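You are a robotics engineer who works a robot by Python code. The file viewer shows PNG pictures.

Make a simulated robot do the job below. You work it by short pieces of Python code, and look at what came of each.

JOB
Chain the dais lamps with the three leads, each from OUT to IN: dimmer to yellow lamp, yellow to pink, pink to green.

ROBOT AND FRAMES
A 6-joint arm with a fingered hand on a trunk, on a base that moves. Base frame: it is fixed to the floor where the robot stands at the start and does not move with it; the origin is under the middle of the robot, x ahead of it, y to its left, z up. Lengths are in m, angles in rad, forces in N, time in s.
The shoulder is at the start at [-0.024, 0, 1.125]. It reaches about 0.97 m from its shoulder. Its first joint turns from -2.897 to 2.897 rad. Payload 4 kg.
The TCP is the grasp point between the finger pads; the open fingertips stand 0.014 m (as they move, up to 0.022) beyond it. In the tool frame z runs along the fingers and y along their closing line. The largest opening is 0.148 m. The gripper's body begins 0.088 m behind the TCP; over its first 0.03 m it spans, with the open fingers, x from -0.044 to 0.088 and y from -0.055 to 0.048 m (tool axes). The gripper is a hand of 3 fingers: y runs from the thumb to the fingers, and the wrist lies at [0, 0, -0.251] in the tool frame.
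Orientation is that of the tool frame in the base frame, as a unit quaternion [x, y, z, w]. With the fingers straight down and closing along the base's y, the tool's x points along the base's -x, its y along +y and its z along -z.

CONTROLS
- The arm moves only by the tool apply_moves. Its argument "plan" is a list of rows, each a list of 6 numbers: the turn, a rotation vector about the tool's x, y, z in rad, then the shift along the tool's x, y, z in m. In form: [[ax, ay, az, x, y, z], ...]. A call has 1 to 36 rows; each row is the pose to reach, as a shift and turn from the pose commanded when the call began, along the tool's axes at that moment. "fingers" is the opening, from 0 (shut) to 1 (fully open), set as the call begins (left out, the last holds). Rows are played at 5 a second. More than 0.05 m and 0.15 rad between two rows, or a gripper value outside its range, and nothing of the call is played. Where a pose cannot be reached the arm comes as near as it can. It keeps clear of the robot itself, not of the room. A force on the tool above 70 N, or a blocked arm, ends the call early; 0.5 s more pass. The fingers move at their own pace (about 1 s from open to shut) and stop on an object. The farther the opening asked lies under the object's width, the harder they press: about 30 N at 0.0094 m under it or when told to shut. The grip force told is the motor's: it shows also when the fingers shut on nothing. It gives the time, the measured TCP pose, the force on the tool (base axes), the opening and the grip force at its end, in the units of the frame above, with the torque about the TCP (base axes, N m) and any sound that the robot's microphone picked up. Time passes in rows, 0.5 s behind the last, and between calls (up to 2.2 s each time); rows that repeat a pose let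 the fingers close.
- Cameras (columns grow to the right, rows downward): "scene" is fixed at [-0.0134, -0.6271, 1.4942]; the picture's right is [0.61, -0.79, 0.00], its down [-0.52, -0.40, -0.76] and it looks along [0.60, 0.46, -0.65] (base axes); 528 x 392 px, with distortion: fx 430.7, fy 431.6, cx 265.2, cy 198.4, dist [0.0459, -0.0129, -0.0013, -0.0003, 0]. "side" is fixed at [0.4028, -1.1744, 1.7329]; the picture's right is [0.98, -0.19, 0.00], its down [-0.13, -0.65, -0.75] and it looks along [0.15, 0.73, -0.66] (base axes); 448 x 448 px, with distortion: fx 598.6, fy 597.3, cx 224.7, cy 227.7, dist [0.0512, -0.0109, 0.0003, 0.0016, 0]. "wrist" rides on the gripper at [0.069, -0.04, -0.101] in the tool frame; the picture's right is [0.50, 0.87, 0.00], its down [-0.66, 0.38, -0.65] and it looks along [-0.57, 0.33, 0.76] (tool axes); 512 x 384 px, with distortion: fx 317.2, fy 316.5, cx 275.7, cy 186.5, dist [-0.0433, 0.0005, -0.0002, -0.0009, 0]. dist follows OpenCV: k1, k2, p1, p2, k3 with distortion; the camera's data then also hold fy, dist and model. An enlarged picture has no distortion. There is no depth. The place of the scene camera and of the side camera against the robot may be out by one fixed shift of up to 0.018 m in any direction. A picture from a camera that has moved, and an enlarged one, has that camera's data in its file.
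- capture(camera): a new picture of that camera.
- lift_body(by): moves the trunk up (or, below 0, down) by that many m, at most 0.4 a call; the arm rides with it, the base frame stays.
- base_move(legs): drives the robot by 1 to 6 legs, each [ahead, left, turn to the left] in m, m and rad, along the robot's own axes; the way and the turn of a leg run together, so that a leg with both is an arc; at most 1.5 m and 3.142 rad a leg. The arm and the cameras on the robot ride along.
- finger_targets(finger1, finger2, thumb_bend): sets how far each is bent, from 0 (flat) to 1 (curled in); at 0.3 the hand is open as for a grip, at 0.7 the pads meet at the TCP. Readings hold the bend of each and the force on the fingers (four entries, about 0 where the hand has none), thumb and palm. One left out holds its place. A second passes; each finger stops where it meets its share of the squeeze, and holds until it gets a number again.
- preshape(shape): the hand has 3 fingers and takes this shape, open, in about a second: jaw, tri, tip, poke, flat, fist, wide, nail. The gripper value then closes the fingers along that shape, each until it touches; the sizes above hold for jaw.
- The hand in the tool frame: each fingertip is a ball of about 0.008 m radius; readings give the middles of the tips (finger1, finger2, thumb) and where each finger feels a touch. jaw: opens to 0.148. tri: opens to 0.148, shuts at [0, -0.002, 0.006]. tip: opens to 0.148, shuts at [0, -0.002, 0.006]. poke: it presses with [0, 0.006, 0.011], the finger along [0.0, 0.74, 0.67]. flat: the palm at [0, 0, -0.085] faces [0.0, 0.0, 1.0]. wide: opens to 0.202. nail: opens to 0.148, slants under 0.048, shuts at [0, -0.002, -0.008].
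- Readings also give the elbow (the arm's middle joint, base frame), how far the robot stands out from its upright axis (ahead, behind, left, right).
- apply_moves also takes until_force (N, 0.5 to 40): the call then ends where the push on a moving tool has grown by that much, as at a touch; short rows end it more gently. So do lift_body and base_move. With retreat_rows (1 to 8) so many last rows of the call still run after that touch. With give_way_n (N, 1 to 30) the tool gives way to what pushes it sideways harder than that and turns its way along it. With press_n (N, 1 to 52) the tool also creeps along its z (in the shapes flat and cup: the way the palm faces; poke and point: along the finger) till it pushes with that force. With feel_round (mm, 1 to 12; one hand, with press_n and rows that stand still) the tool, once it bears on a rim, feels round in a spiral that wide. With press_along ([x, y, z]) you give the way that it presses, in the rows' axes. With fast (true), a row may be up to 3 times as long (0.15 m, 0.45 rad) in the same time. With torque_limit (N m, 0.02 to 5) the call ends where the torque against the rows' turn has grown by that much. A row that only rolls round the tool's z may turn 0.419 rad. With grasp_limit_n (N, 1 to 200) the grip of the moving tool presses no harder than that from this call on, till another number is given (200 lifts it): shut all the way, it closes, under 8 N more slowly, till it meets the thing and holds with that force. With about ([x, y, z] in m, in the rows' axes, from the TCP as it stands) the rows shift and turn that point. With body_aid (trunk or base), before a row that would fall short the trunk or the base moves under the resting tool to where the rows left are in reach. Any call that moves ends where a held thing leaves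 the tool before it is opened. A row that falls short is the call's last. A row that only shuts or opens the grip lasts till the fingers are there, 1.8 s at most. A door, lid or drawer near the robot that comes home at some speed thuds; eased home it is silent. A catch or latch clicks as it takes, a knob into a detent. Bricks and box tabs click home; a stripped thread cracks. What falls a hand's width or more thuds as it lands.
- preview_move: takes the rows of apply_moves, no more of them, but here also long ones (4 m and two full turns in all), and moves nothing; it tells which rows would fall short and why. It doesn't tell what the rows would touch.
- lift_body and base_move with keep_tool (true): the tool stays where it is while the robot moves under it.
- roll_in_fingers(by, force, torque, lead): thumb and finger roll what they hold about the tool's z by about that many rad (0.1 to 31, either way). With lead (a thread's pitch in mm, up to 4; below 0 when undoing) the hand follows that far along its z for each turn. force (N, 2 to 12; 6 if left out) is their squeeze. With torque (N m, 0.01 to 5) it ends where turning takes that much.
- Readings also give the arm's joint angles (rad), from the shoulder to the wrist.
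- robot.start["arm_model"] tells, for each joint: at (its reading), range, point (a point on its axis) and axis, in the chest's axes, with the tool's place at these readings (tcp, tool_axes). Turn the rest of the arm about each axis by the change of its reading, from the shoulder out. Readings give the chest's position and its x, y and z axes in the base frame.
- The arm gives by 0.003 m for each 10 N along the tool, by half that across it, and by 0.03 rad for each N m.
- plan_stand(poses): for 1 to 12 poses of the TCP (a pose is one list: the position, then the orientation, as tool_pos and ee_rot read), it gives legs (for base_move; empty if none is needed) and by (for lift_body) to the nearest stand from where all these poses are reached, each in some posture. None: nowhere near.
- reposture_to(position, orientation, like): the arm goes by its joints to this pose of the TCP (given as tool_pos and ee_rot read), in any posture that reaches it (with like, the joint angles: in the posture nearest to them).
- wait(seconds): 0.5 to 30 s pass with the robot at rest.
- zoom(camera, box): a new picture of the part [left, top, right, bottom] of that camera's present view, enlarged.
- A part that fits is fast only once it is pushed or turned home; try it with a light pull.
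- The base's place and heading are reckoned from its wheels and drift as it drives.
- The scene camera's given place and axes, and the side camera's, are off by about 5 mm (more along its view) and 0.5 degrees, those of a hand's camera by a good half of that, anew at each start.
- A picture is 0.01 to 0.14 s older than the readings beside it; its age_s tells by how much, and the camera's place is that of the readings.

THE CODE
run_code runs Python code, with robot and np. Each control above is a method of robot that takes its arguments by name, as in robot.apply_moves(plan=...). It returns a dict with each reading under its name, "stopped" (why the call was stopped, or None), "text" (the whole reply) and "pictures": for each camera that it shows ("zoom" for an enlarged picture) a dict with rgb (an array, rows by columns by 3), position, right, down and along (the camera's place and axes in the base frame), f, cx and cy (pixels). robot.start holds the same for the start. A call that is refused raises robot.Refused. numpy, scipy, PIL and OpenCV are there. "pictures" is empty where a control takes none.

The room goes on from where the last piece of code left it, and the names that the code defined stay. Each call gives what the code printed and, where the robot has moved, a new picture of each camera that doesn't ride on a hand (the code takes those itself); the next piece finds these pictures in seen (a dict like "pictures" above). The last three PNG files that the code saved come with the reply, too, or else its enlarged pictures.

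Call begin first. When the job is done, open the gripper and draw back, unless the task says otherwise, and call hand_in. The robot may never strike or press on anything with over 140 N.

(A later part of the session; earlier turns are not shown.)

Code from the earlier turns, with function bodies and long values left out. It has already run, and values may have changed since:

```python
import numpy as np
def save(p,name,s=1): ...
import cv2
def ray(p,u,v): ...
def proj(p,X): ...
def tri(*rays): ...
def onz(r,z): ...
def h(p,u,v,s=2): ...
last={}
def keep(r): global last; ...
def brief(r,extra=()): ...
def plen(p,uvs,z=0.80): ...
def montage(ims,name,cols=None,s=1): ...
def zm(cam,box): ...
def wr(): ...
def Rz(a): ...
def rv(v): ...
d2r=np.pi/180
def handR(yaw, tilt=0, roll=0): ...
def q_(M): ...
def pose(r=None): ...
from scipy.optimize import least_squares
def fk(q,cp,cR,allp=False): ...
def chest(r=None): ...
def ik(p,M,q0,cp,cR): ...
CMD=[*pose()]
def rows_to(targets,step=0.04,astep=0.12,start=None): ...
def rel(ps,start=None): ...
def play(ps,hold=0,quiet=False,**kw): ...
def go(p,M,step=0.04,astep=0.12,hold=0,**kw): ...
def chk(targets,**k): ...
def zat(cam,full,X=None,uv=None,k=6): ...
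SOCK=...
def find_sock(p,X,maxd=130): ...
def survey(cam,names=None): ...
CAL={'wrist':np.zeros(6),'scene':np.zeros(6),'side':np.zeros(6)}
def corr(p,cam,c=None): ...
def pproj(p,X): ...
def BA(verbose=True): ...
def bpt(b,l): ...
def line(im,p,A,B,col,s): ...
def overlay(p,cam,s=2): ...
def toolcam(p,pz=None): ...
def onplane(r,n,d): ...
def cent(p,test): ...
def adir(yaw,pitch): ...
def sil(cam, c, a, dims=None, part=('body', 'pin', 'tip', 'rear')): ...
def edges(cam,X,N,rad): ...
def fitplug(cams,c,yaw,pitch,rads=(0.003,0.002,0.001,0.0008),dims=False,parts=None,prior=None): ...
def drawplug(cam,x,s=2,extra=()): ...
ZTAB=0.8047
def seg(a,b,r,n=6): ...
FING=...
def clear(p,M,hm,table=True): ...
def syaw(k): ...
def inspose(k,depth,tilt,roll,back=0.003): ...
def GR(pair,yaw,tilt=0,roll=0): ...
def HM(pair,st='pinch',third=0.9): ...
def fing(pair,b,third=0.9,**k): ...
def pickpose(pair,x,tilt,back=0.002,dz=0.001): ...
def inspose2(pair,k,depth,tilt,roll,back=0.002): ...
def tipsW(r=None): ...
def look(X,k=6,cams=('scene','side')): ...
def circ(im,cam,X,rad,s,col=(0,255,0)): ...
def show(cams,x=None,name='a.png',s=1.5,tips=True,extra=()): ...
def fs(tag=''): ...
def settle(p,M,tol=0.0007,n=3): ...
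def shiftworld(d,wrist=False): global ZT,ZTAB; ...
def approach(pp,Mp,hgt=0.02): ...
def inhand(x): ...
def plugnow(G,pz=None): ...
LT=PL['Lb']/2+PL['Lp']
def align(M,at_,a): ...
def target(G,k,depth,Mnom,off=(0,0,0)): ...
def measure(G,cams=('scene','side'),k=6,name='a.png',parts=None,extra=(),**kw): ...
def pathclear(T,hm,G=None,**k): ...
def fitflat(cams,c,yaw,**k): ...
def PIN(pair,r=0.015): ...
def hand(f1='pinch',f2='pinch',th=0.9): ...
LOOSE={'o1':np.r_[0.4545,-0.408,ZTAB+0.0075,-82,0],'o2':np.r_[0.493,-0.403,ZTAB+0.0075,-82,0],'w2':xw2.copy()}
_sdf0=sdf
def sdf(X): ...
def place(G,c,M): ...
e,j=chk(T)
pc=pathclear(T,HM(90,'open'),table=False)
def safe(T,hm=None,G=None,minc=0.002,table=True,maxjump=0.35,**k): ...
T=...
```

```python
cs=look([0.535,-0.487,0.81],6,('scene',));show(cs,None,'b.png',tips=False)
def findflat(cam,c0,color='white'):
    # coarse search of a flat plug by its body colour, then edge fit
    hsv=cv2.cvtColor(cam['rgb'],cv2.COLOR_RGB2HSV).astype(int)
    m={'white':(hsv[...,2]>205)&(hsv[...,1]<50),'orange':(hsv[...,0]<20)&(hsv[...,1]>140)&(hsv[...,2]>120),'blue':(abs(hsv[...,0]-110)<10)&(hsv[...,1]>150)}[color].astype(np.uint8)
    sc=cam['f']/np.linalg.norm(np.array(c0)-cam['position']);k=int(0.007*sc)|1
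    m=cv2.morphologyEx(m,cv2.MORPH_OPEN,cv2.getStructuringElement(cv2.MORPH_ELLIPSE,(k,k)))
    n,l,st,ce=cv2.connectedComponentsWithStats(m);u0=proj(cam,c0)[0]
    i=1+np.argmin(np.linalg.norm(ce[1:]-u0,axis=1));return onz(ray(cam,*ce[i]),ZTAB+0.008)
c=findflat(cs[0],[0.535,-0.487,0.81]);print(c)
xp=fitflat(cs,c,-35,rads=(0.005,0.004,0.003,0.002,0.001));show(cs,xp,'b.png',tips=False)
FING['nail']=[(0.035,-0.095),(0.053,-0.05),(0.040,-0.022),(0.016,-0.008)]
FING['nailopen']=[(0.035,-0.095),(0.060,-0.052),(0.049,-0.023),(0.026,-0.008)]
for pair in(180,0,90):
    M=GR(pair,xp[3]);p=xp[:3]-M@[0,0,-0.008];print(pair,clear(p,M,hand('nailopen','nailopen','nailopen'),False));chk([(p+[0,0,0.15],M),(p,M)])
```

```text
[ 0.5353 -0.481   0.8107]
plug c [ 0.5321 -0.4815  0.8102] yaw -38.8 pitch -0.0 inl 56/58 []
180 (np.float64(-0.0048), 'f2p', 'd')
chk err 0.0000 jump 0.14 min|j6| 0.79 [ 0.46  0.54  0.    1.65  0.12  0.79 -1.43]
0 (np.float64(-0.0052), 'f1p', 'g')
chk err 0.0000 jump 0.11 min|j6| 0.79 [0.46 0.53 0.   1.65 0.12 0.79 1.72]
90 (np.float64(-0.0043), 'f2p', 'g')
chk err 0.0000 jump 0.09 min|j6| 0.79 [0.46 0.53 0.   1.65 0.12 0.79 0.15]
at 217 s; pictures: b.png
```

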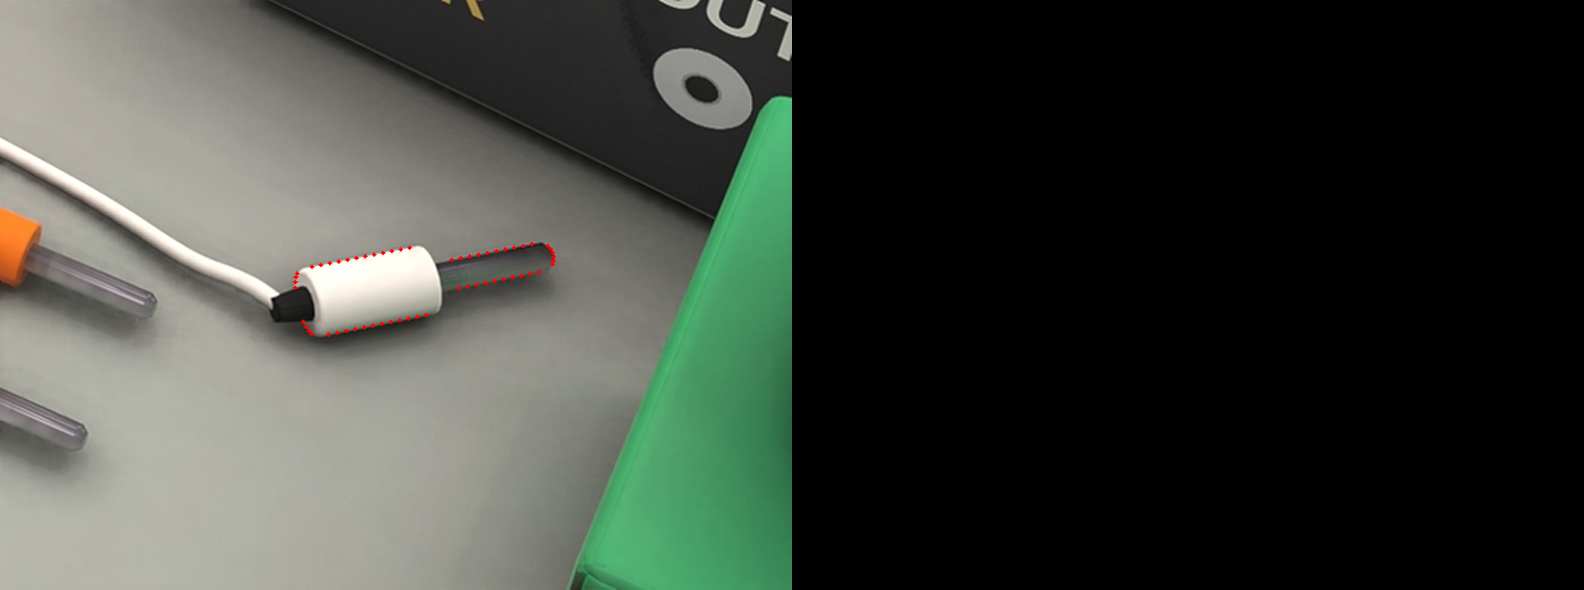

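```python
def grip(f,n=3,**k): return keep(robot.apply_moves(plan=[[0]*6]*n,fingers=f,**k))
CMD[:]=pose();M0=GR(90,-30)
safe([(np.array([0.50,-0.15,1.05]),GR(90,-15)),(np.array([0.45,0.02,0.93]),M0)],HM(90,'open'))
def touchdown(z0,n=14,thr=2.0,d=0.001):
    for i in range(n):
        r=go(CMD[0]+[0,0,-d],CMD[1],hold=2,quiet=True)
        if sum(r['finger forces'])>thr or r['mean force'][2]>thr+1: break
    print('touch',r['tool_pos'],r['mean force'],r['finger forces'],'\n  tips',r['fingertips'],'\n  touch',r.get('touch'))
    p,M=pose()
    for t,c in zip(r.get('touch') or [],r['fingertips']):
        if t: print('    off',np.array(t)-c,'world z',(p+M@t)[2],'tip z',(p+M@c)[2])
for shp,zs in(('nail',0.809),('jaw',0.823)):
    keep(robot.preshape(shape=shp));grip(0.17);fs(shp);CMD[:]=pose()
    go(np.array([0.45,0.02,zs+0.015]),M0,quiet=True,hold=2);CMD[:]=pose()
    go(np.array([0.45,0.02,zs]),M0,quiet=True,step=0.005,until_force=3);touchdown(zs)
    touchdown(zs,n=3,thr=7)
    cs=look(tipsW().mean(0),6,('side',))+[corr(zm('wrist',[170,80,370,230]),'wrist')];show(cs,None,shp+'.png')
    go(np.array([0.45,0.02,0.9]),M0,quiet=True)
```

```text
chk err 0.0000 jump 0.14 min|j6| 0.99 [-0.63  0.24  0.    1.76 -0.14  0.99  1.22]
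path clearance (np.float64(0.1123), 'f1d', 'table', array([0.45, 0.02, 0.93]))
t 219.9 pos [0.4496, 0.0187, 0.9278] q [0.867, 0.499, 0.001, 0.004] F [0.9, 0.0, 0.8] T [0.01, -0.02, -0.02] w 0.02 ff 0.1 stop None
   joint angles [-0.628, 0.246, 0.0, 1.759, -0.145, 0.981, 1.227]
nail 223.8 [0.69, 0.69, 0.56] [[0.0166, 0.0098, -0.0083], [-0.0177, 0.0101, -0.0082], [-0.0001, -0.0209, -0.0078]] [0.1, 0.1, 0.0, 0.0, 0.0, 0.0] 0.025 0.0 None
touch [0.4506, 0.0217, 0.8005] [0.18, 0.36, 3.51] [1.6, 0.7, 0.0, 0.1, 1.6, 0.0] 
  tips [[0.018, 0.0098, -0.008], [-0.0177, 0.0101, -0.0082], [-0.0001, -0.0209, -0.0078]] 
  touch [[0.0145, 0.0095, 0.0001], [-0.0162, 0.0097, 0.0], [0.0, -0.0192, 0.0002]]
    off [-0.0035 -0.0003  0.0081] world z 0.8003961858631146 tip z 0.808502101618246
    off [ 0.0015 -0.0004  0.0082] world z 0.8004339223201865 tip z 0.8086294632867308
    off [0.0001 0.0017 0.008 ] world z 0.8003664847932909 tip z 0.8083721067221761
touch [0.4506, 0.0217, 0.8002] [-0.27, 0.04, 7.48] [1.8, 2.5, 0.0, 0.0, 3.1, 0.1] 
  tips [[0.018, 0.0098, -0.008], [-0.0177, 0.0101, -0.0082], [-0.0001, -0.0206, -0.0078]] 
  touch [[0.0152, 0.009, -0.0005], [-0.016, 0.0085, -0.0011], [-0.0002, -0.0186, 0.0001]]
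    off [-0.0028 -0.0008  0.0075] world z 0.8007349378673905 tip z 0.8082419721628309
    off [ 0.0017 -0.0016  0.0071] world z 0.8012500595024992 tip z 0.8083442152570408
    off [-0.0001  0.002   0.0079] world z 0.8001130697489295 tip z 0.8080147754205677
jaw 241.9 [0.63, 0.63, 0.63] [[0.0179, 0.0099, 0.0062], [-0.0179, 0.0091, 0.0054], [0.0005, -0.0207, 0.0063]] [0.1, 0.0, 0.1, 0.0, 0.1, 0.0] 0.0242 0.1 None
touch [0.4504, 0.0193, 0.8146] [-0.73, 0.32, 5.22] [0.1, 2.4, 0.1, 0.0, 1.9, 0.0] 
  tips [[0.0179, 0.0099, 0.0062], [-0.0175, 0.009, 0.0058], [-0.0003, -0.0206, 0.0054]] 
  touch [None, [-0.0172, 0.0087, 0.0158], [0.001, -0.0221, 0.0153]]
    off [ 0.0003 -0.0003  0.01  ] world z 0.7988646657866314 tip z 0.808866225049002
    off [ 0.0013 -0.0015  0.0099] world z 0.7992215648625945 tip z 0.8091292819712789
touch [0.4506, 0.0191, 0.8144] [-0.38, -0.11, 5.83] [2.1, 2.5, 0.0, 0.1, 4.1, 0.1] 
  tips [[0.0174, 0.0101, 0.0061], [-0.0175, 0.009, 0.0058], [0.0004, -0.0204, 0.0062]] 
  touch [[0.0172, 0.0077, 0.0143], [-0.0168, 0.0093, 0.0153], [-0.0007, -0.022, 0.0152]]
    off [-0.0002 -0.0024  0.0082] world z 0.8000923868954758 tip z 0.8083002352094084
    off [0.0007 0.0003 0.0095] world z 0.7991659402376096 tip z 0.808666225049002
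    off [-0.0011 -0.0016  0.009 ] world z 0.7991253106124245 tip z 0.8081285811432457
at 254 s; pictures: scene, side, nail.png, jaw.png
```

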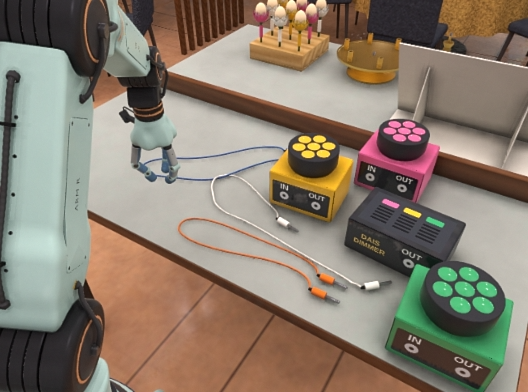

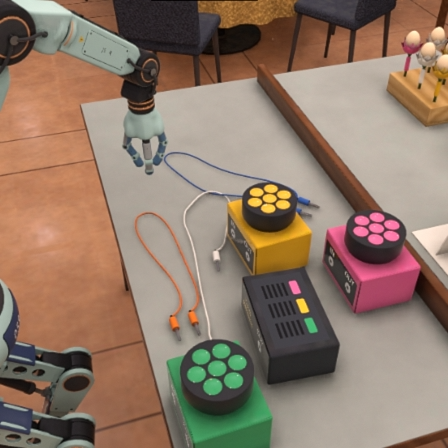

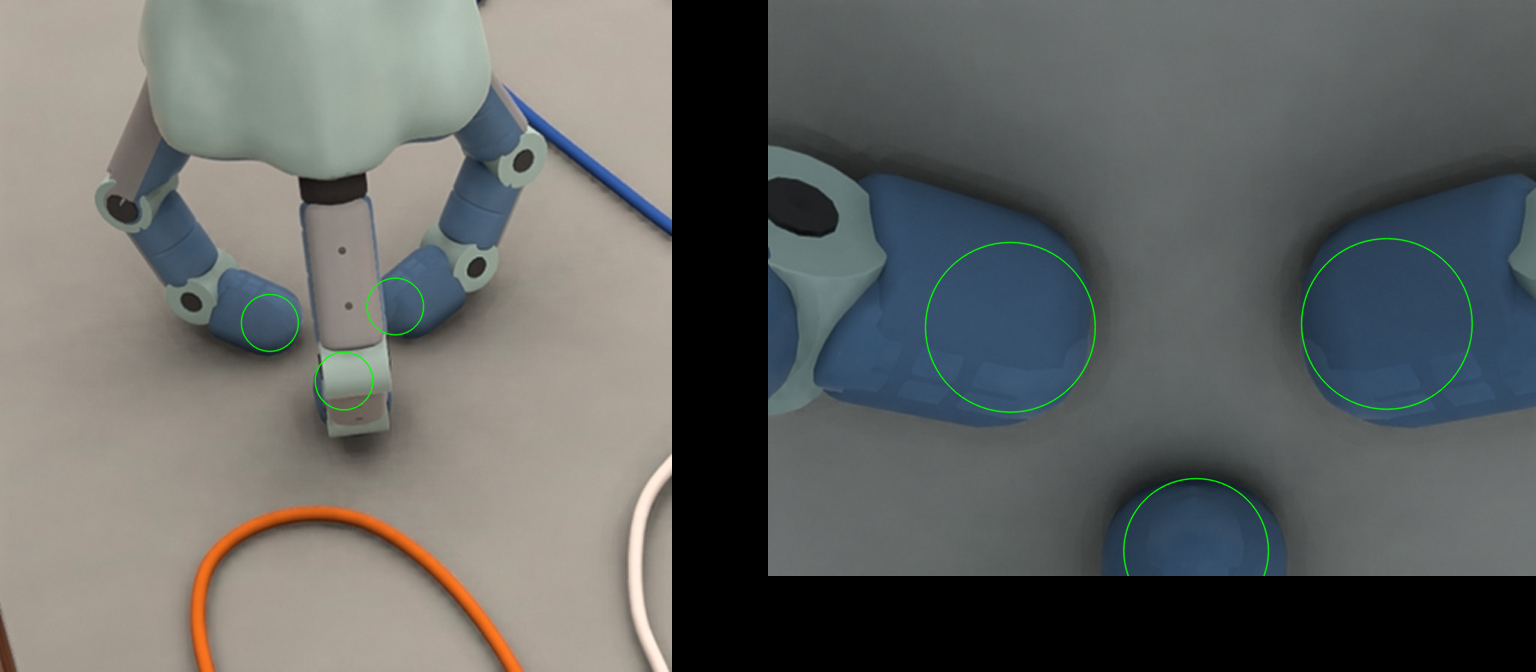

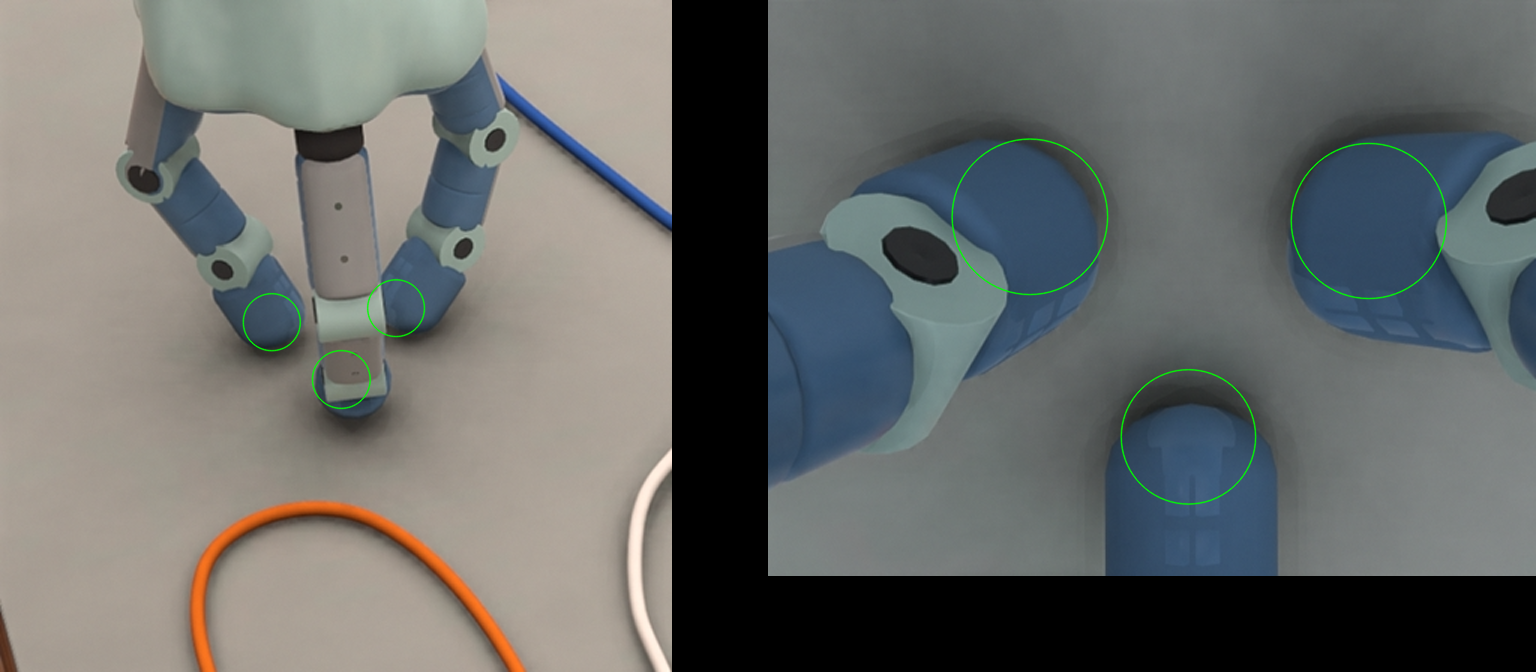

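```python
shiftworld([0,0,-0.0015]);CAL['wrist'][:3]+=0.0015*np.array([0,-0.65,0.76])
for k in LOOSE: LOOSE[k][2]=ZTAB+0.0075
xp[2]=ZTAB+0.0075;print(ZTAB)
fing(90,0.61,0.88);CMD[:]=pose()
pp,Mp=pickpose(90,xp,30,back=0.0,dz=0.0015)
T=[(np.array([0.47,-0.15,0.98]),GR(90,-35,10)),(np.array([0.50,-0.40,0.98]),GR(90,-38,25)),(pp+[0,0,0.05],Mp)]
print(clear(pp,Mp,HM(90,'open'),False));chk(T+[(pp,Mp)])
if safe(T,HM(90,'open')):
    approach(pp,Mp)
    for b in (0.64,0.66,0.675,0.69):
        fing(90,b,None);fs(str(b));print('    ',last['force'],last.get('touch'),tipsW()[:2].ravel())
        if max(last['finger forces'])>11: break
    go(CMD[0]+[0,0,0.008],CMD[1],step=0.002,hold=1,quiet=True);fs('lift');print(last.get('touch'))
    cs=look(xp[:3]+[0,0,0.005],6,('scene',))+[corr(zm('wrist',[170,80,370,230]),'wrist')];show(cs,xp)
```

```text
0.8012
(np.float64(0.0129), 'thp', 'o2')
chk err 0.0000 jump 0.66 min|j6| 0.09 [ 0.38  0.34  0.    2.14 -1.74  0.09  2.04]
chk err 0.0000 jump 0.23 min|j6| 0.14 [ 0.39  0.23  0.    2.12 -0.65  0.14  0.95]
path clearance (np.float64(0.0286), 'f2m', 'g', array([ 0.525, -0.476,  0.862]))
t 258.7 pos [0.5252, -0.4794, 0.8583] q [0.872, 0.418, 0.111, 0.23] F [-1.0, -0.1, -0.9] T [0.03, 0.0, -0.01] w 0.0184 ff 0.1 stop None
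   joint angles [0.393, 0.246, 0.0, 2.107, -0.607, 0.14, 0.895]
hover err [0.5144 4.0408 0.8538] [-0.0039 -0.0036 -0.0006]
at [-0.8856 -1.5592  0.0538] [0.9, -0.4, 0.2] [[ 0.5483 -0.4703  0.8124]
 [ 0.5215 -0.5029  0.8133]
 [ 0.5291 -0.4823  0.8367]]
0.64 262.6 [0.64, 0.64, 0.91] [[0.0166, 0.01, 0.0064], [-0.0175, 0.0104, 0.0054], [-0.0006, 0.0189, -0.018]] [0.0, 0.0, 0.0, 0.0, 0.0, 0.0] 0.0158 0.0 None
     [-0.7, 0.1, 0.1] None [ 0.5435 -0.4716  0.8114  0.5219 -0.4981  0.8123]
0.66 263.9 [0.66, 0.66, 0.9] [[0.0147, 0.0062, 0.0065], [-0.013, 0.0074, 0.0069], [-0.0001, 0.02, -0.0183]] [3.6, 2.8, 0.0, 0.0, 0.0, 0.0] 0.0156 3.2 None
     [1.1, -1.3, 2.6] [[0.0102, 0.0051, 0.0103], [-0.0072, 0.0068, 0.0076], None] [ 0.5398 -0.4701  0.8095  0.5234 -0.4924  0.8096]
0.675 264.8 [0.66, 0.66, 0.91] [[0.0126, 0.0058, 0.008], [-0.0129, 0.0074, 0.0075], [-0.0001, 0.02, -0.0183]] [10.0, 7.2, 0.0, 0.0, 0.1, 0.1] 0.0166 8.6 None
     [-1.3, 2.0, 7.8] [[0.0077, 0.0041, 0.0098], [-0.0082, 0.006, 0.009], None] [ 0.5395 -0.4713  0.811   0.5243 -0.4919  0.8121]
0.69 265.9 [0.67, 0.67, 0.92] [[0.0135, 0.0055, 0.0062], [-0.0121, 0.006, 0.0082], [0.0001, 0.0195, -0.0175]] [11.3, 13.1, 0.1, 0.0, 0.0, 0.0] 0.0157 12.2 None
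     [0.6, -0.9, 5.5] [[0.0081, 0.0052, 0.0078], [-0.0079, 0.0043, 0.0094], None] [ 0.5392 -0.4708  0.8113  0.5243 -0.4916  0.8097]
lift 267.0 [0.67, 0.67, 0.92] [[0.012, 0.0046, 0.0053], [-0.0121, 0.0043, 0.0077], [-0.0003, 0.0201, -0.0174]] [10.2, 10.5, 0.1, 0.1, 0.1, 0.0] 0.0158 10.4 None
[[0.0074, 0.0038, 0.0078], [-0.0071, 0.0035, 0.0079], None]
at 267 s; pictures: scene, side, a.png
```

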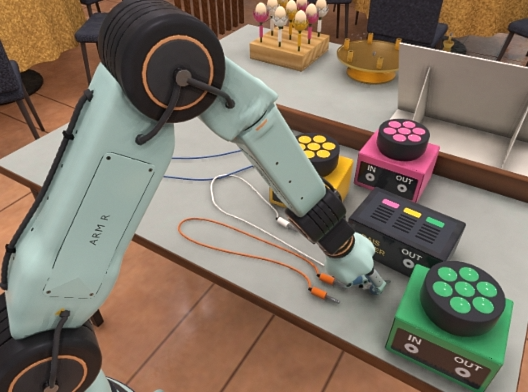

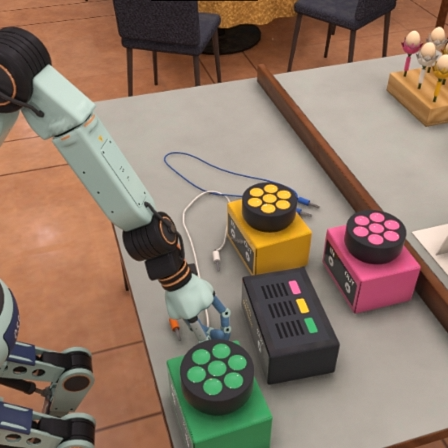

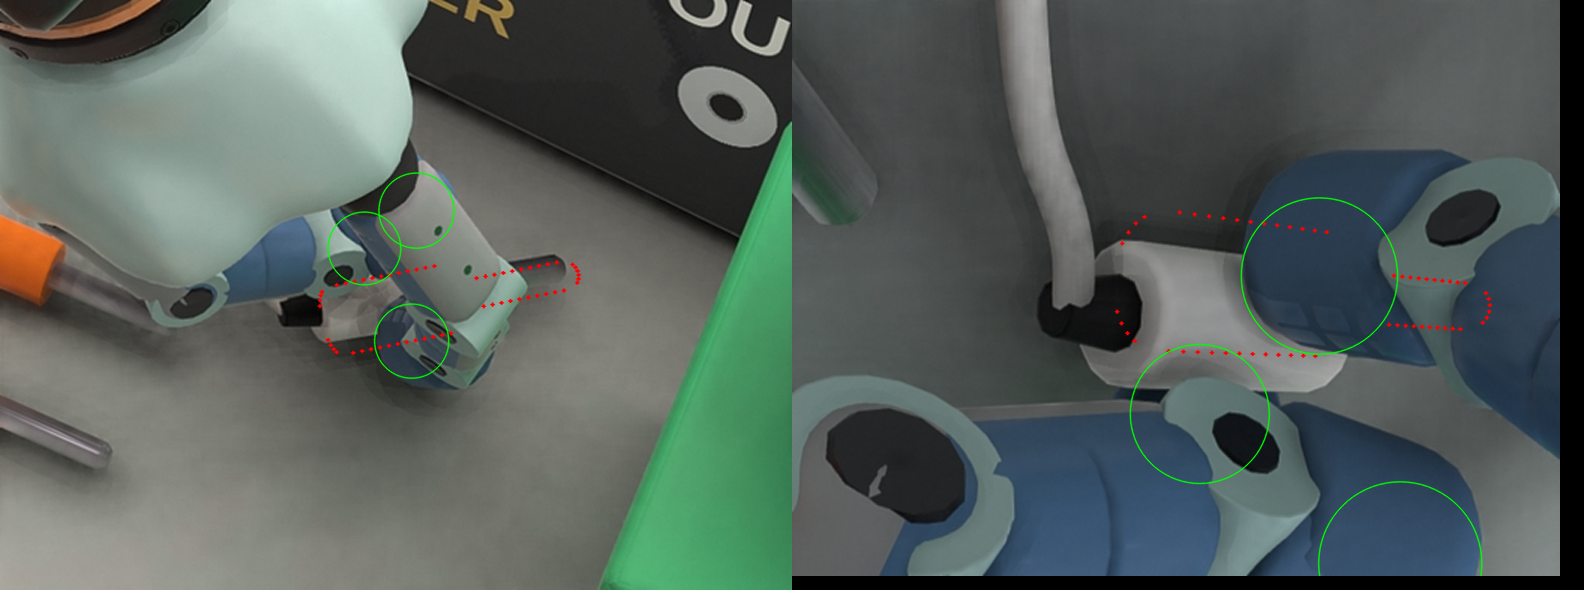

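```python
def wz(): return zm('wrist',[170,80,370,230])
G=(np.array([0,0.0055,0.007]),adir(0,0)@handR(0,30,0))
CMD[:]=pose();x0=plugnow(G);print(x0,last['joint angles'])
W0=[wz()]
def st(tag=''): print(tag,last['time'],last['fingertips'][:2],last['finger forces'][:2],last.get('touch'),last['stopped'])
T=[place(G,x0[:3]+[0,0,0.003],GR(90,x0[3],30,20))]
if safe(T,HM(90),G,table=False,step=0.004,astep=0.04,quiet=True):
    st('rolled');print(last['joint angles']);W0.append(wz())
    for i in range(4):
        p0,M0=CMD[0].copy(),CMD[1].copy()
        r=safe([(p0+[0.005,0.02,0.003],M0),(p0,M0)],step=0.004,quiet=True);st();W0.append(wz())
        if r is None or r['stopped']: break
montage(W0,'a.png',3)
```

```text
[  0.5294  -0.4812   0.8169 -38.8546   0.2304] [0.382, 0.321, 0.0, 2.14, -1.593, 0.084, 1.899]
chk err 0.0000 jump 0.27 min|j6| 0.22 [ 0.21  0.38  0.    2.04 -1.25  0.5   1.51]
path clearance (np.float64(0.0203), 'thp', 'o2', array([ 0.524, -0.475,  0.823]))
rolled 269.2 [[0.012, 0.0046, 0.0053], [-0.0121, 0.0043, 0.0077]] [10.2, 10.3] [[0.007, 0.0037, 0.0078], [-0.0067, 0.0033, 0.0081], None] None
[0.211, 0.382, 0.0, 2.03, -1.22, 0.504, 1.471]
chk err 0.0000 jump 0.05 min|j6| 0.50 [ 0.21  0.38  0.    2.04 -1.25  0.5   1.51]
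 271.9 [[0.012, 0.0046, 0.0053], [-0.0121, 0.0043, 0.0077]] [10.2, 10.3] [[0.0074, 0.0043, 0.0084], [-0.0076, 0.0027, 0.0082], None] None
chk err 0.0000 jump 0.05 min|j6| 0.50 [ 0.21  0.38  0.    2.04 -1.25  0.5   1.51]
 274.6 [[0.012, 0.0046, 0.0053], [-0.0121, 0.0043, 0.0077]] [10.1, 10.4] [[0.0065, 0.0041, 0.008], [-0.0072, 0.0032, 0.0079], None] None
chk err 0.0000 jump 0.05 min|j6| 0.50 [ 0.21  0.38  0.    2.04 -1.25  0.5   1.51]
 277.3 [[0.012, 0.0046, 0.0053], [-0.0121, 0.0043, 0.0077]] [10.2, 10.2] [[0.0075, 0.0038, 0.0081], [-0.0071, 0.0029, 0.0082], None] None
chk err 0.0000 jump 0.05 min|j6| 0.50 [ 0.21  0.38  0.    2.04 -1.25  0.5   1.51]
 280.2 [[0.012, 0.0046, 0.0053], [-0.0121, 0.0043, 0.0077]] [10.3, 10.2] [[0.0066, 0.0042, 0.0083], [-0.0065, 0.0023, 0.0082], None] None
at 280 s; pictures: scene, side, a.png
```

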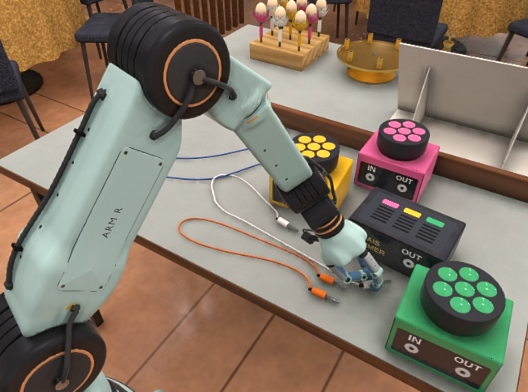

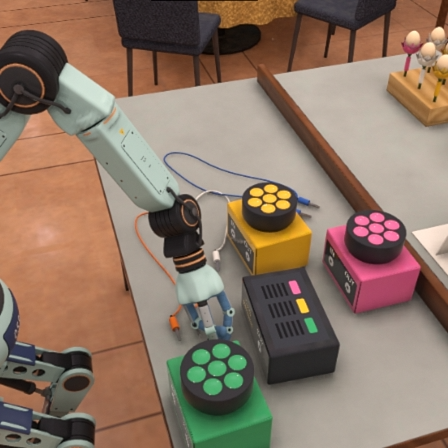

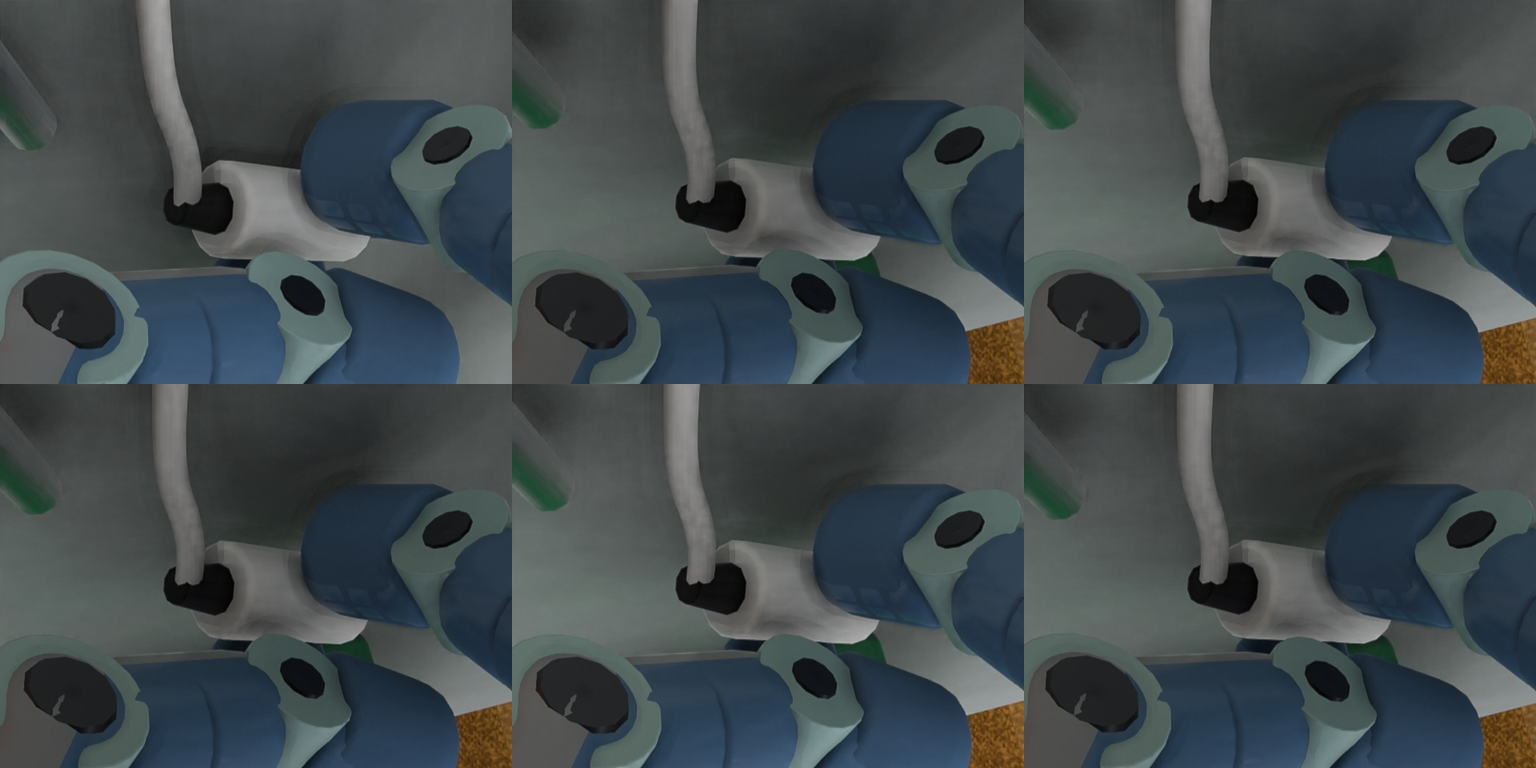

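```python
hm=HM(90)
for roll in(35,40,45,50):
    print(roll,[clear(*target(G,'dOUT',d,GR(90,syaw('dOUT'),30,roll)),hm) for d in(-0.01,-0.003,0.005,0.015,0.029)])
Mn=GR(90,syaw('dOUT'),30,45)
x0=plugnow(G)
T=[place(G,x0[:3]+[0.003,0,0.008],GR(90,-15,30,28)),target(G,'dOUT',-0.012,GR(90,2,30,35),(0,0.03,-0.008)),target(G,'dOUT',-0.008,Mn,(0,0.012,0))]
if safe(T,hm,G,step=0.004,astep=0.04,hold=2):
    st();x,cs=measure(G,extra=[SOCK['dOUT'][None]]);save(wz(),'b.png')
```

```text
35 [(np.float64(0.0013), 'f2d', 'g'), (np.float64(0.0008), 'f2d', 'g'), (np.float64(0.0036), 'f2m', 'g'), (np.float64(0.0085), 'f2m', 'g'), (np.float64(0.0038), 'f1d', 'd')]
40 [(np.float64(0.0021), 'f2d', 'g'), (np.float64(0.0015), 'f2d', 'g'), (np.float64(0.0048), 'f2d', 'g'), (np.float64(0.0113), 'f2m', 'g'), (np.float64(0.0038), 'f1d', 'd')]
45 [(np.float64(0.0029), 'f2d', 'g'), (np.float64(0.0023), 'f2d', 'g'), (np.float64(0.0054), 'f2d', 'g'), (np.float64(0.013), 'f2d', 'g'), (np.float64(0.0038), 'f2d', 'd')]
50 [(np.float64(0.0038), 'f2d', 'g'), (np.float64(0.0028), 'cam', 'o1'), (np.float64(0.0024), 'cam', 'o1'), (np.float64(0.005), 'cam', 'o1'), (np.float64(0.0038), 'f1d', 'd')]
chk err 0.0000 jump 0.21 min|j6| 0.40 [ 0.3   0.36  0.    2.24 -2.37  0.6   1.78]
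path clearance (np.float64(0.0065), 'f1d', 'table', array([ 0.524, -0.475,  0.823]))
t 285.4 pos [0.5382, -0.5089, 0.8464] q [0.551, 0.709, -0.086, 0.431] F [0.0, -0.4, 0.4] T [-0.03, 0.0, 0.01] w 0.0156 ff 9.8 stop None
   joint angles [0.293, 0.367, 0.0, 2.229, -2.361, 0.592, 1.768]
 285.4 [[0.012, 0.0046, 0.0053], [-0.0109, 0.0028, 0.006]] [10.2, 10.0] [[0.007, 0.0033, 0.0072], [-0.0061, 0.0031, 0.0081], None] None
plug c [ 0.5462 -0.5128  0.8439] yaw 2.9 pitch 3.3 inl 31/54 []
   expected [ 0.5465 -0.511   0.844   1.6296 -0.0484]
at 285 s; pictures: scene, side, a.png, b.png
```

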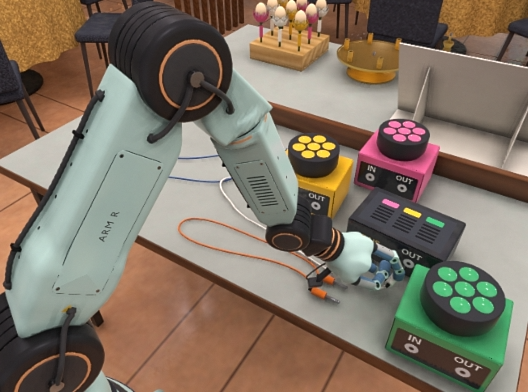

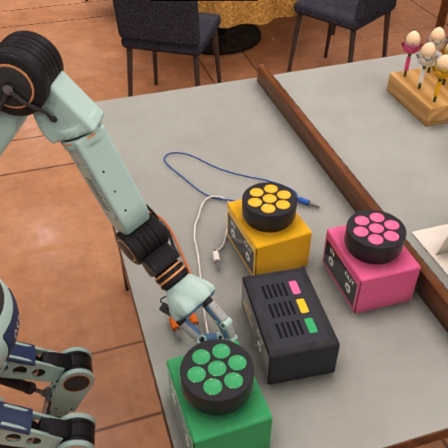

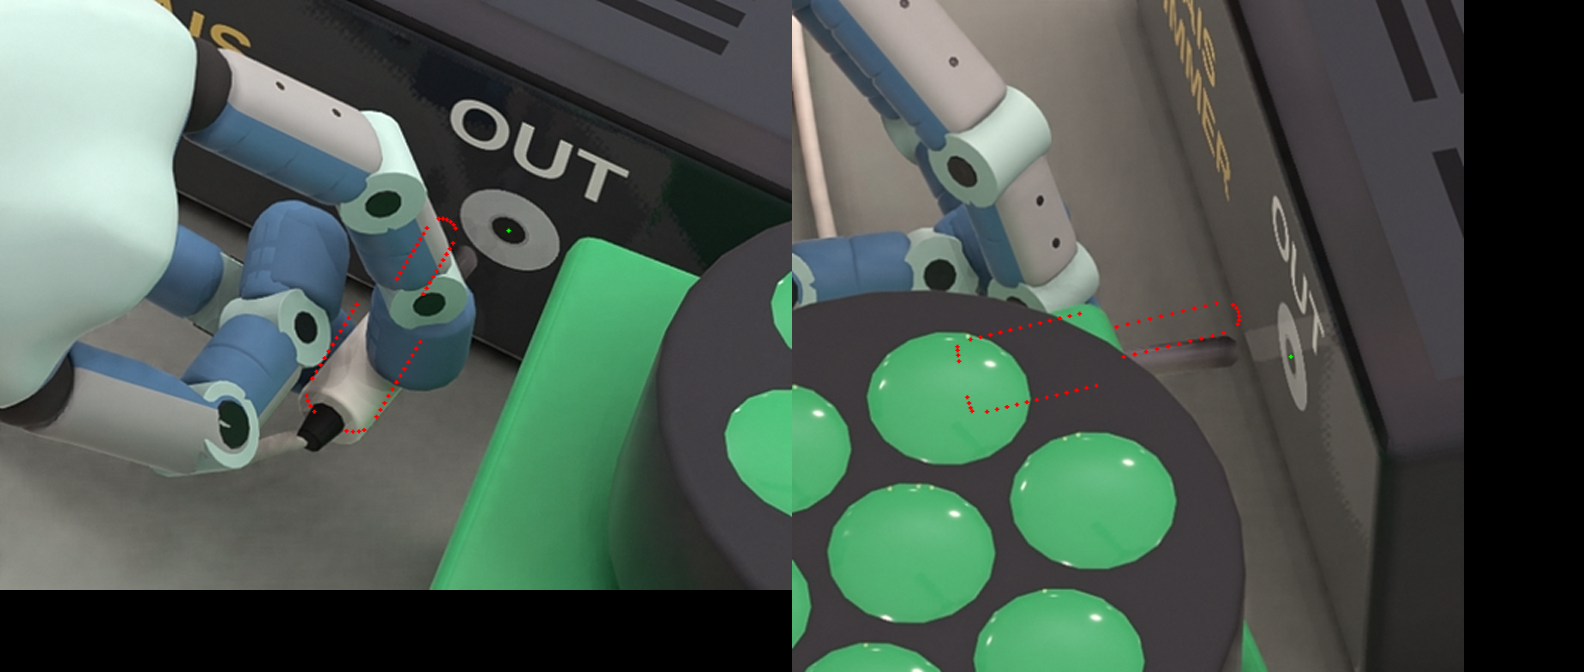

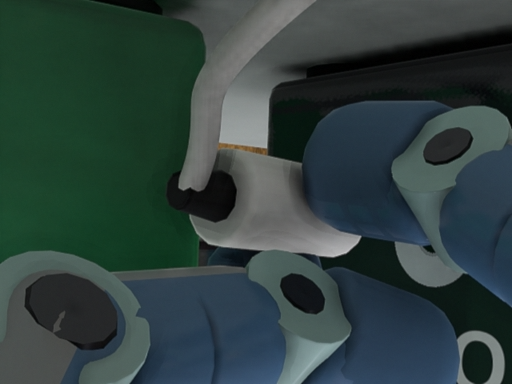

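```python
wq=corr(wz(),'wrist')
tipX,e1=tri(h(cs[0],466,258,1.5),h(cs[1],438,350,1.5));rearX,e2=tri(h(cs[0],308,443,1.5),ray(wq,178,191))
print(tipX,e1,rearX,e2,np.linalg.norm(tipX-rearX))
u=(tipX-rearX)/np.linalg.norm(tipX-rearX);x=np.r_[tipX-u*(LT-0.0015),np.degrees(np.arctan2(u[1],u[0])),np.degrees(np.arcsin(u[2]))];print(x)
def occl(cam,X,hm,pz=None,grow=0.0012):
    p,M=pz or pose();S_=hm[0];Cn=p+S_[:,:3]@M.T;o=cam['position'];vis=np.ones(len(X),bool)
    for i,x_ in enumerate(X):
        d=x_-o;L=np.linalg.norm(d);d=d/L;t=(Cn-o)@d;dist=np.linalg.norm(Cn-o-t[:,None]*d,axis=1)
        near=np.linalg.norm(Cn-o,axis=1)<S_[:,3]+0.012
        if ((dist<S_[:,3]+grow)&(t<L+0.001)&(t>0.01)&~near).any(): vis[i]=False;continue
        pts_=x_-d*np.arange(0.002,0.25,0.003)[:,None];sd=_sdf0(pts_)
        if min(v.min() for k,v in sd.items() if k!='table')<0.0003: vis[i]=False
    return vis
def livehand(pair=90,third=0.9):
    S_,nm=HM(pair,'pinch',third);return S_,nm
def fit2(cams,x,hm,rads=(0.002,0.0012,0.0008),prior=(.003,.003,.003,5,5)):
    x=np.array(x,float);x00=x.copy()
    for rad in rads:
        E=[]
        for cm in cams:
            X,N=sil(cm,x[:3],adir(*x[3:5]));t,nn,ok,sc=edges(cm,X,N,rad);vis=occl(cm,X,hm);cm['vis']=vis;E.append((t,nn,ok&vis,sc))
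        def f(x):
            out=[(((proj(cm,sil(cm,x[:3],adir(*x[3:5]))[0])-t)*nn).sum(1)/sc*1000)[ok] for cm,(t,nn,ok,sc) in zip(cams,E)]
            return np.concatenate(out+[0.3*(x-x00)/np.array(prior)])
        s=least_squares(f,x,loss='cauchy',f_scale=max(0.2,rad*200),x_scale=[1e-3]*3+[1,1]);x=s.x
    print('plug',x,'inl %d/%d'%((np.abs(s.fun[:-5])<.35).sum(),len(s.fun)-5),[int(e[2].sum()) for e in E]);return x
def show2(cams,x,name='a.png',s=1.5,extra=()):
    ims=[]
    for cm in cams:
        im=cv2.resize(cm['rgb'],None,fx=s,fy=s,interpolation=cv2.INTER_CUBIC);X=sil(cm,x[:3],adir(*x[3:5]))[0]
        for (u,v),vi in zip((proj(cm,X)+.5)*s-.5,cm.get('vis',np.ones(len(X),bool))):
            cv2.circle(im,(int(u*16),int(v*16)),24 if vi else 12,(255,0,0) if vi else (255,255,0),-1,cv2.LINE_AA,4)
        for e in extra:
            u,v=(proj(cm,e)[0]+.5)*s-.5;cv2.circle(im,(int(u*16),int(v*16)),24,(0,255,0),-1,cv2.LINE_AA,4)
        ims.append(im)
    montage(ims,name,2)
def tiperr(x,k):
    t=x[:3]+adir(*x[3:5])*LT;e=Rz(syaw(k)*d2r).T@(t-SOCK[k]);print('tip depth/left/up mm',e*1000,'dyaw %.1f pitch %.1f'%(x[3]-syaw(k),x[4]));return e
x=fit2(cs+[wq],x,hm);show2(cs+[wq],x,extra=[SOCK['dOUT']]);tiperr(x,'dOUT');print(inhand(x),G)
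```

```text
[ 0.5863 -0.5172  0.8431] [0.0003 0.0003] [ 0.5215 -0.5123  0.8399] [0.0003 0.0003] 0.06502076577900094
[ 0.5445 -0.514   0.841  -4.3276  2.7484]
plug [ 0.545  -0.5136  0.8408 -4.5909  2.9998] inl 62/74 [35, 19, 20]
tip depth/left/up mm [-9.5793  4.7866 -1.114 ] dyaw -6.3 pitch 3.0
(array([0.0005, 0.0021, 0.0098]), array([-0.1142,  0.8403,  0.5299])) (array([0.    , 0.0055, 0.007 ]), array([0.   , 0.866, 0.5  ]))
at 285 s; pictures: a.png
```

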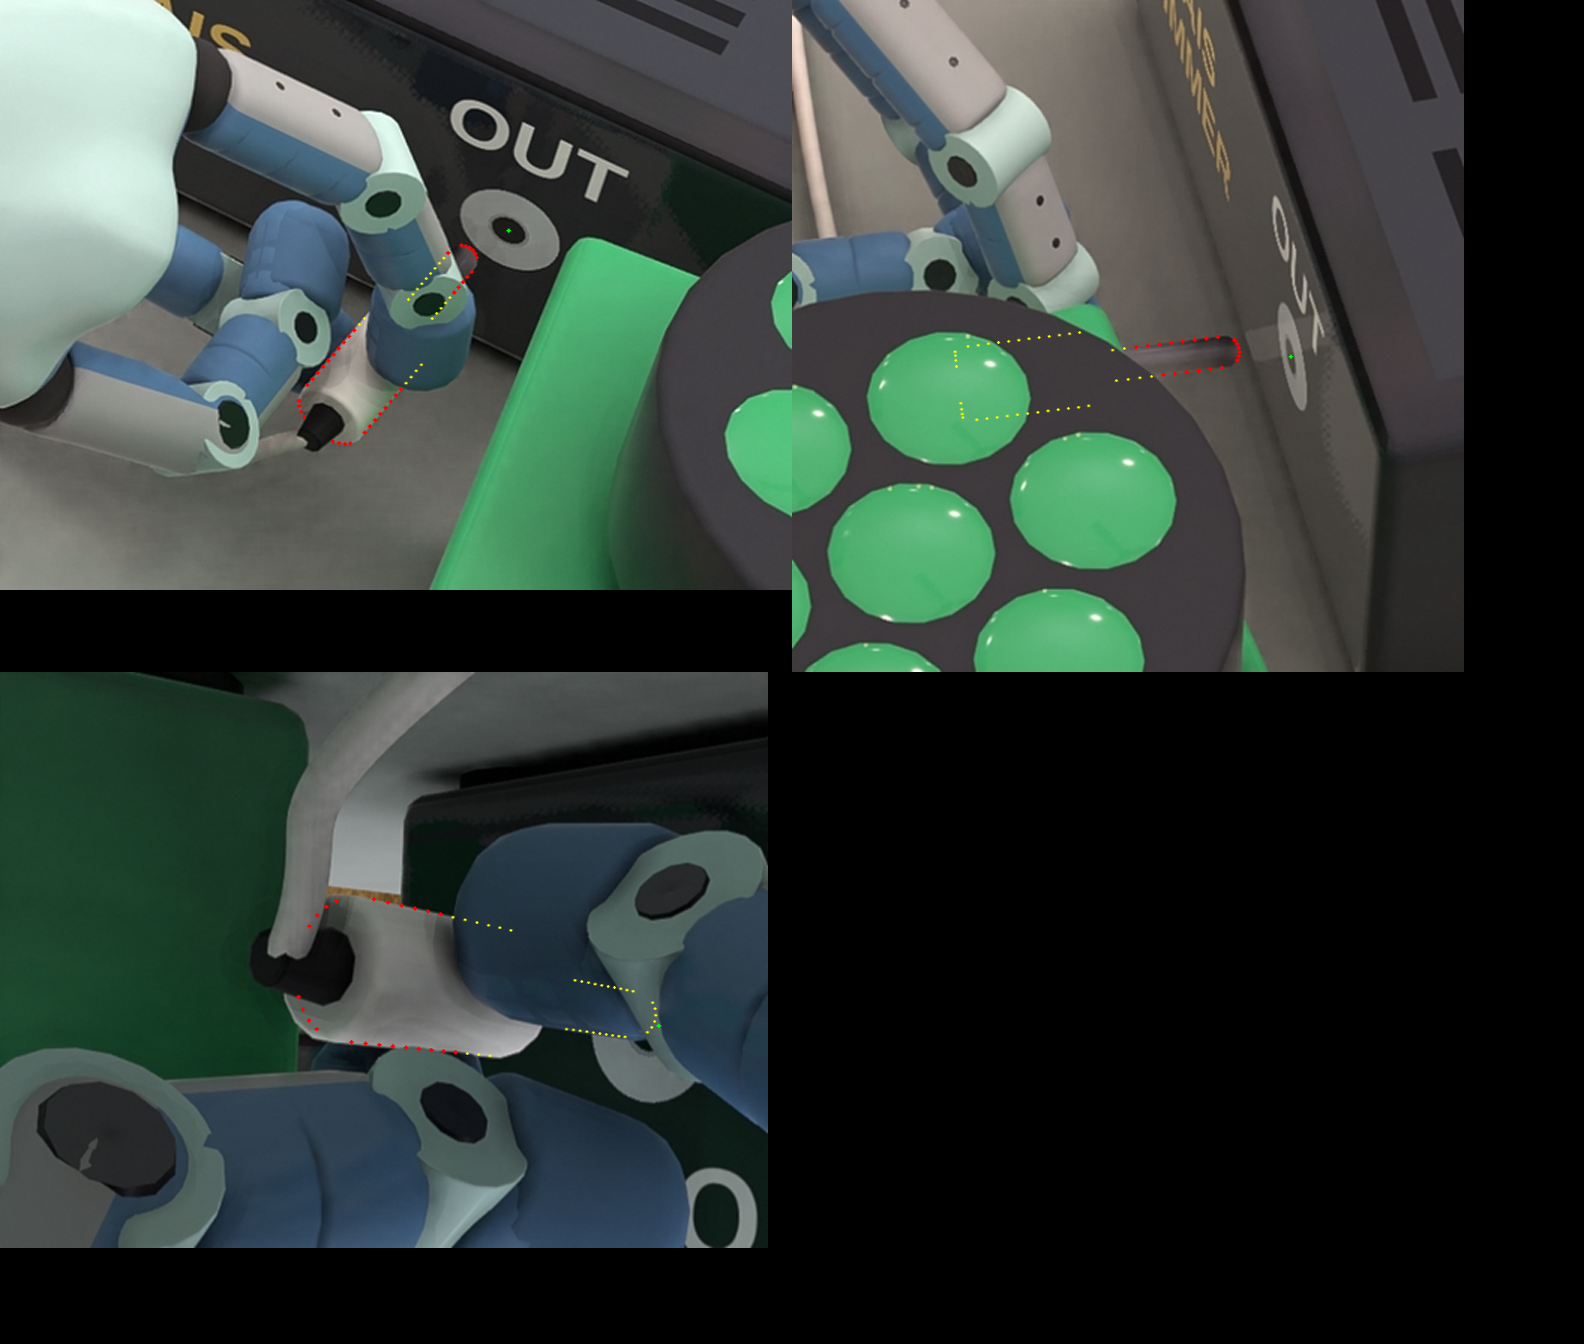

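```python
def meas2(G,hm,cams=('scene','side'),wrist=True,name='a.png',k=None,**kw):
    x0=plugnow(G);cs=look(x0[:3]+adir(*x0[3:5])*0.02,6,cams)
    if wrist: cs.append(corr(wz(),'wrist'))
    x=fit2(cs,x0,hm,**kw);show2(cs,x,name,extra=[SOCK[k]] if k else [])
    if k: tiperr(x,k)
    return x,cs
def fixplug(x,k,depth,rot=True,**kw):
    # move the commanded pose by the correction that puts the measured plug on the socket axis
    a=adir(syaw(k),0);a0=adir(*x[3:5]);dR=align(np.eye(3),a0,a) if rot else np.eye(3)
    tip=x[:3]+a0*LT;goal=SOCK[k]+a*depth;p,M=pose()
    return go(CMD[0]+(goal+dR@(p-tip)-p),dR@CMD[1],step=0.004,astep=0.04,hold=1,quiet=True,**kw)
G=inhand(x)
print(clear(*target(G,'dOUT',-0.003,pose()[1]),hm))
r=fixplug(x,'dOUT',-0.003);st()
if not r['stopped']:
    x,cs=meas2(G,hm,k='dOUT');G=inhand(x);print(G);e=tiperr(x,'dOUT')
    if np.hypot(e[1],e[2])>0.0008:
        r=fixplug(x,'dOUT',-0.002,rot=False);st();x,cs=meas2(G,hm,k='dOUT');G=inhand(x);e=tiperr(x,'dOUT')
    if np.hypot(e[1],e[2])<0.0015 and not r['stopped']:
        a=adir(syaw('dOUT'),0);d=SOCK['dOUT']+a*0.014-(x[:3]+adir(*x[3:5])*LT)
        r=go(CMD[0]+d,CMD[1],step=0.002,until_force=3.5,hold=1);st();print(r['text'])
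        x,cs=meas2(G,hm,k='dOUT',name='b.png')
```

```text
(np.float64(0.0058), 'f2d', 'g')
 286.8 [[0.012, 0.0046, 0.0053], [-0.0109, 0.0028, 0.006]] [10.1, 10.0] [[0.0074, 0.0043, 0.0084], [-0.0058, 0.0022, 0.0077], None] None
plug [ 0.5526 -0.5245  0.8449  1.1412  0.0126] inl 58/70 [28, 24, 18]
tip depth/left/up mm [-1.9689 -2.0451  0.7926] dyaw -0.6 pitch 0.0
(array([-0.0015,  0.002 ,  0.0086]), array([-0.1236,  0.8357,  0.535 ]))
tip depth/left/up mm [-1.9689 -2.0451  0.7926] dyaw -0.6 pitch 0.0
 287.3 [[0.012, 0.0046, 0.0053], [-0.0109, 0.0028, 0.006]] [10.0, 10.0] [[0.0068, 0.0034, 0.0084], [-0.0059, 0.0026, 0.008], None] None
plug [ 0.5525 -0.5224  0.8432  1.1486  1.1182] inl 57/77 [30, 24, 23]
tip depth/left/up mm [-2.0502  0.0661 -0.0597] dyaw -0.6 pitch 1.1
tip depth/left/up mm [-2.0502  0.0661 -0.0597] dyaw -0.6 pitch 1.1
STOP/short: stopped in row 10: the force on the tool changed by as much as was asked; the commanded pose now lies on the row's line, as far along as the tool got miss [ 0.0002 -0.0012  0.    ]
time: 290.0
t 290.0 pos [0.5604, -0.5179, 0.8495] q [0.508, 0.75, -0.077, 0.416] F [-1.4, 0.5, 0.1] T [-0.02, 0.01, -0.01] w 0.0157 ff 10.4 stop stopped in row 10: the force on the tool changed by as much as was asked; the commanded pose now lies on the row's line, as far along as the tool got
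   joint angles [0.34, 0.372, 0.0, 2.164, -2.463, 0.478, 1.71]
 290.0 [[0.012, 0.0046, 0.0053], [-0.0124, 0.0017, 0.0053]] [10.0, 10.8] [[0.0064, 0.0024, 0.0068], [-0.0058, 0.0014, 0.007], None] stopped in row 10: the force on the tool changed by as much as was asked; the commanded pose now lies on the row's line, as far along as the tool got
time: 290.0
tool_pos: [0.5604, -0.5179, 0.8495]
ee_rot: [0.508, 0.75, -0.077, 0.416]
force: [-1.4, 0.5, 0.1]
ft_torque: [-0.02, 0.01, -0.01]
width: 0.0157
finger_force: 10.4
shape: fingers
bend: [0.68, 0.69, 0.92]
finger forces: [10.0, 10.8, 0.0, 0.0, 0.1, 0.0]
fingertips: [[0.012, 0.0046, 0.0053], [-0.0124, 0.0017, 0.0053], [-0.0002, 0.0193, -0.0178]]
touch: [[0.0064, 0.0024, 0.0068], [-0.0058, 0.0014, 0.007], -]
joint angles: [0.34, 0.372, 0.0, 2.164, -2.463, 0.478, 1.71]
elbow: [0.2627, -0.3067, 1.3119]
joints allow a turn about the tool's z of: [1.222, -4.712]
trunk travel left (down, up): [-0.16, 0.157]
robot x, y, heading: [0.0788, -0.249, 0.006]
stands out: [0.504, 0.315, 0.354, 0.292]
chest position: [0.0108, -0.2499, 1.0173]
chest axes: [[0.9813, 0.0029, -0.1923], [-0.0029, 1.0, 0.0], [0.1923, 0.0006, 0.9813]]
stopped in row 10: the force on the tool changed by as much as was asked; the commanded pose now lies on the row's line, as far along as the tool got
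plug [ 0.5639 -0.5219  0.8438  0.7591  0.4216] inl 57/66 [28, 12, 26]
tip depth/left/up mm [ 9.405  -0.0609 -0.0464] dyaw -1.0 pitch 0.4
at 290 s; pictures: scene, side, a.png, b.png
```

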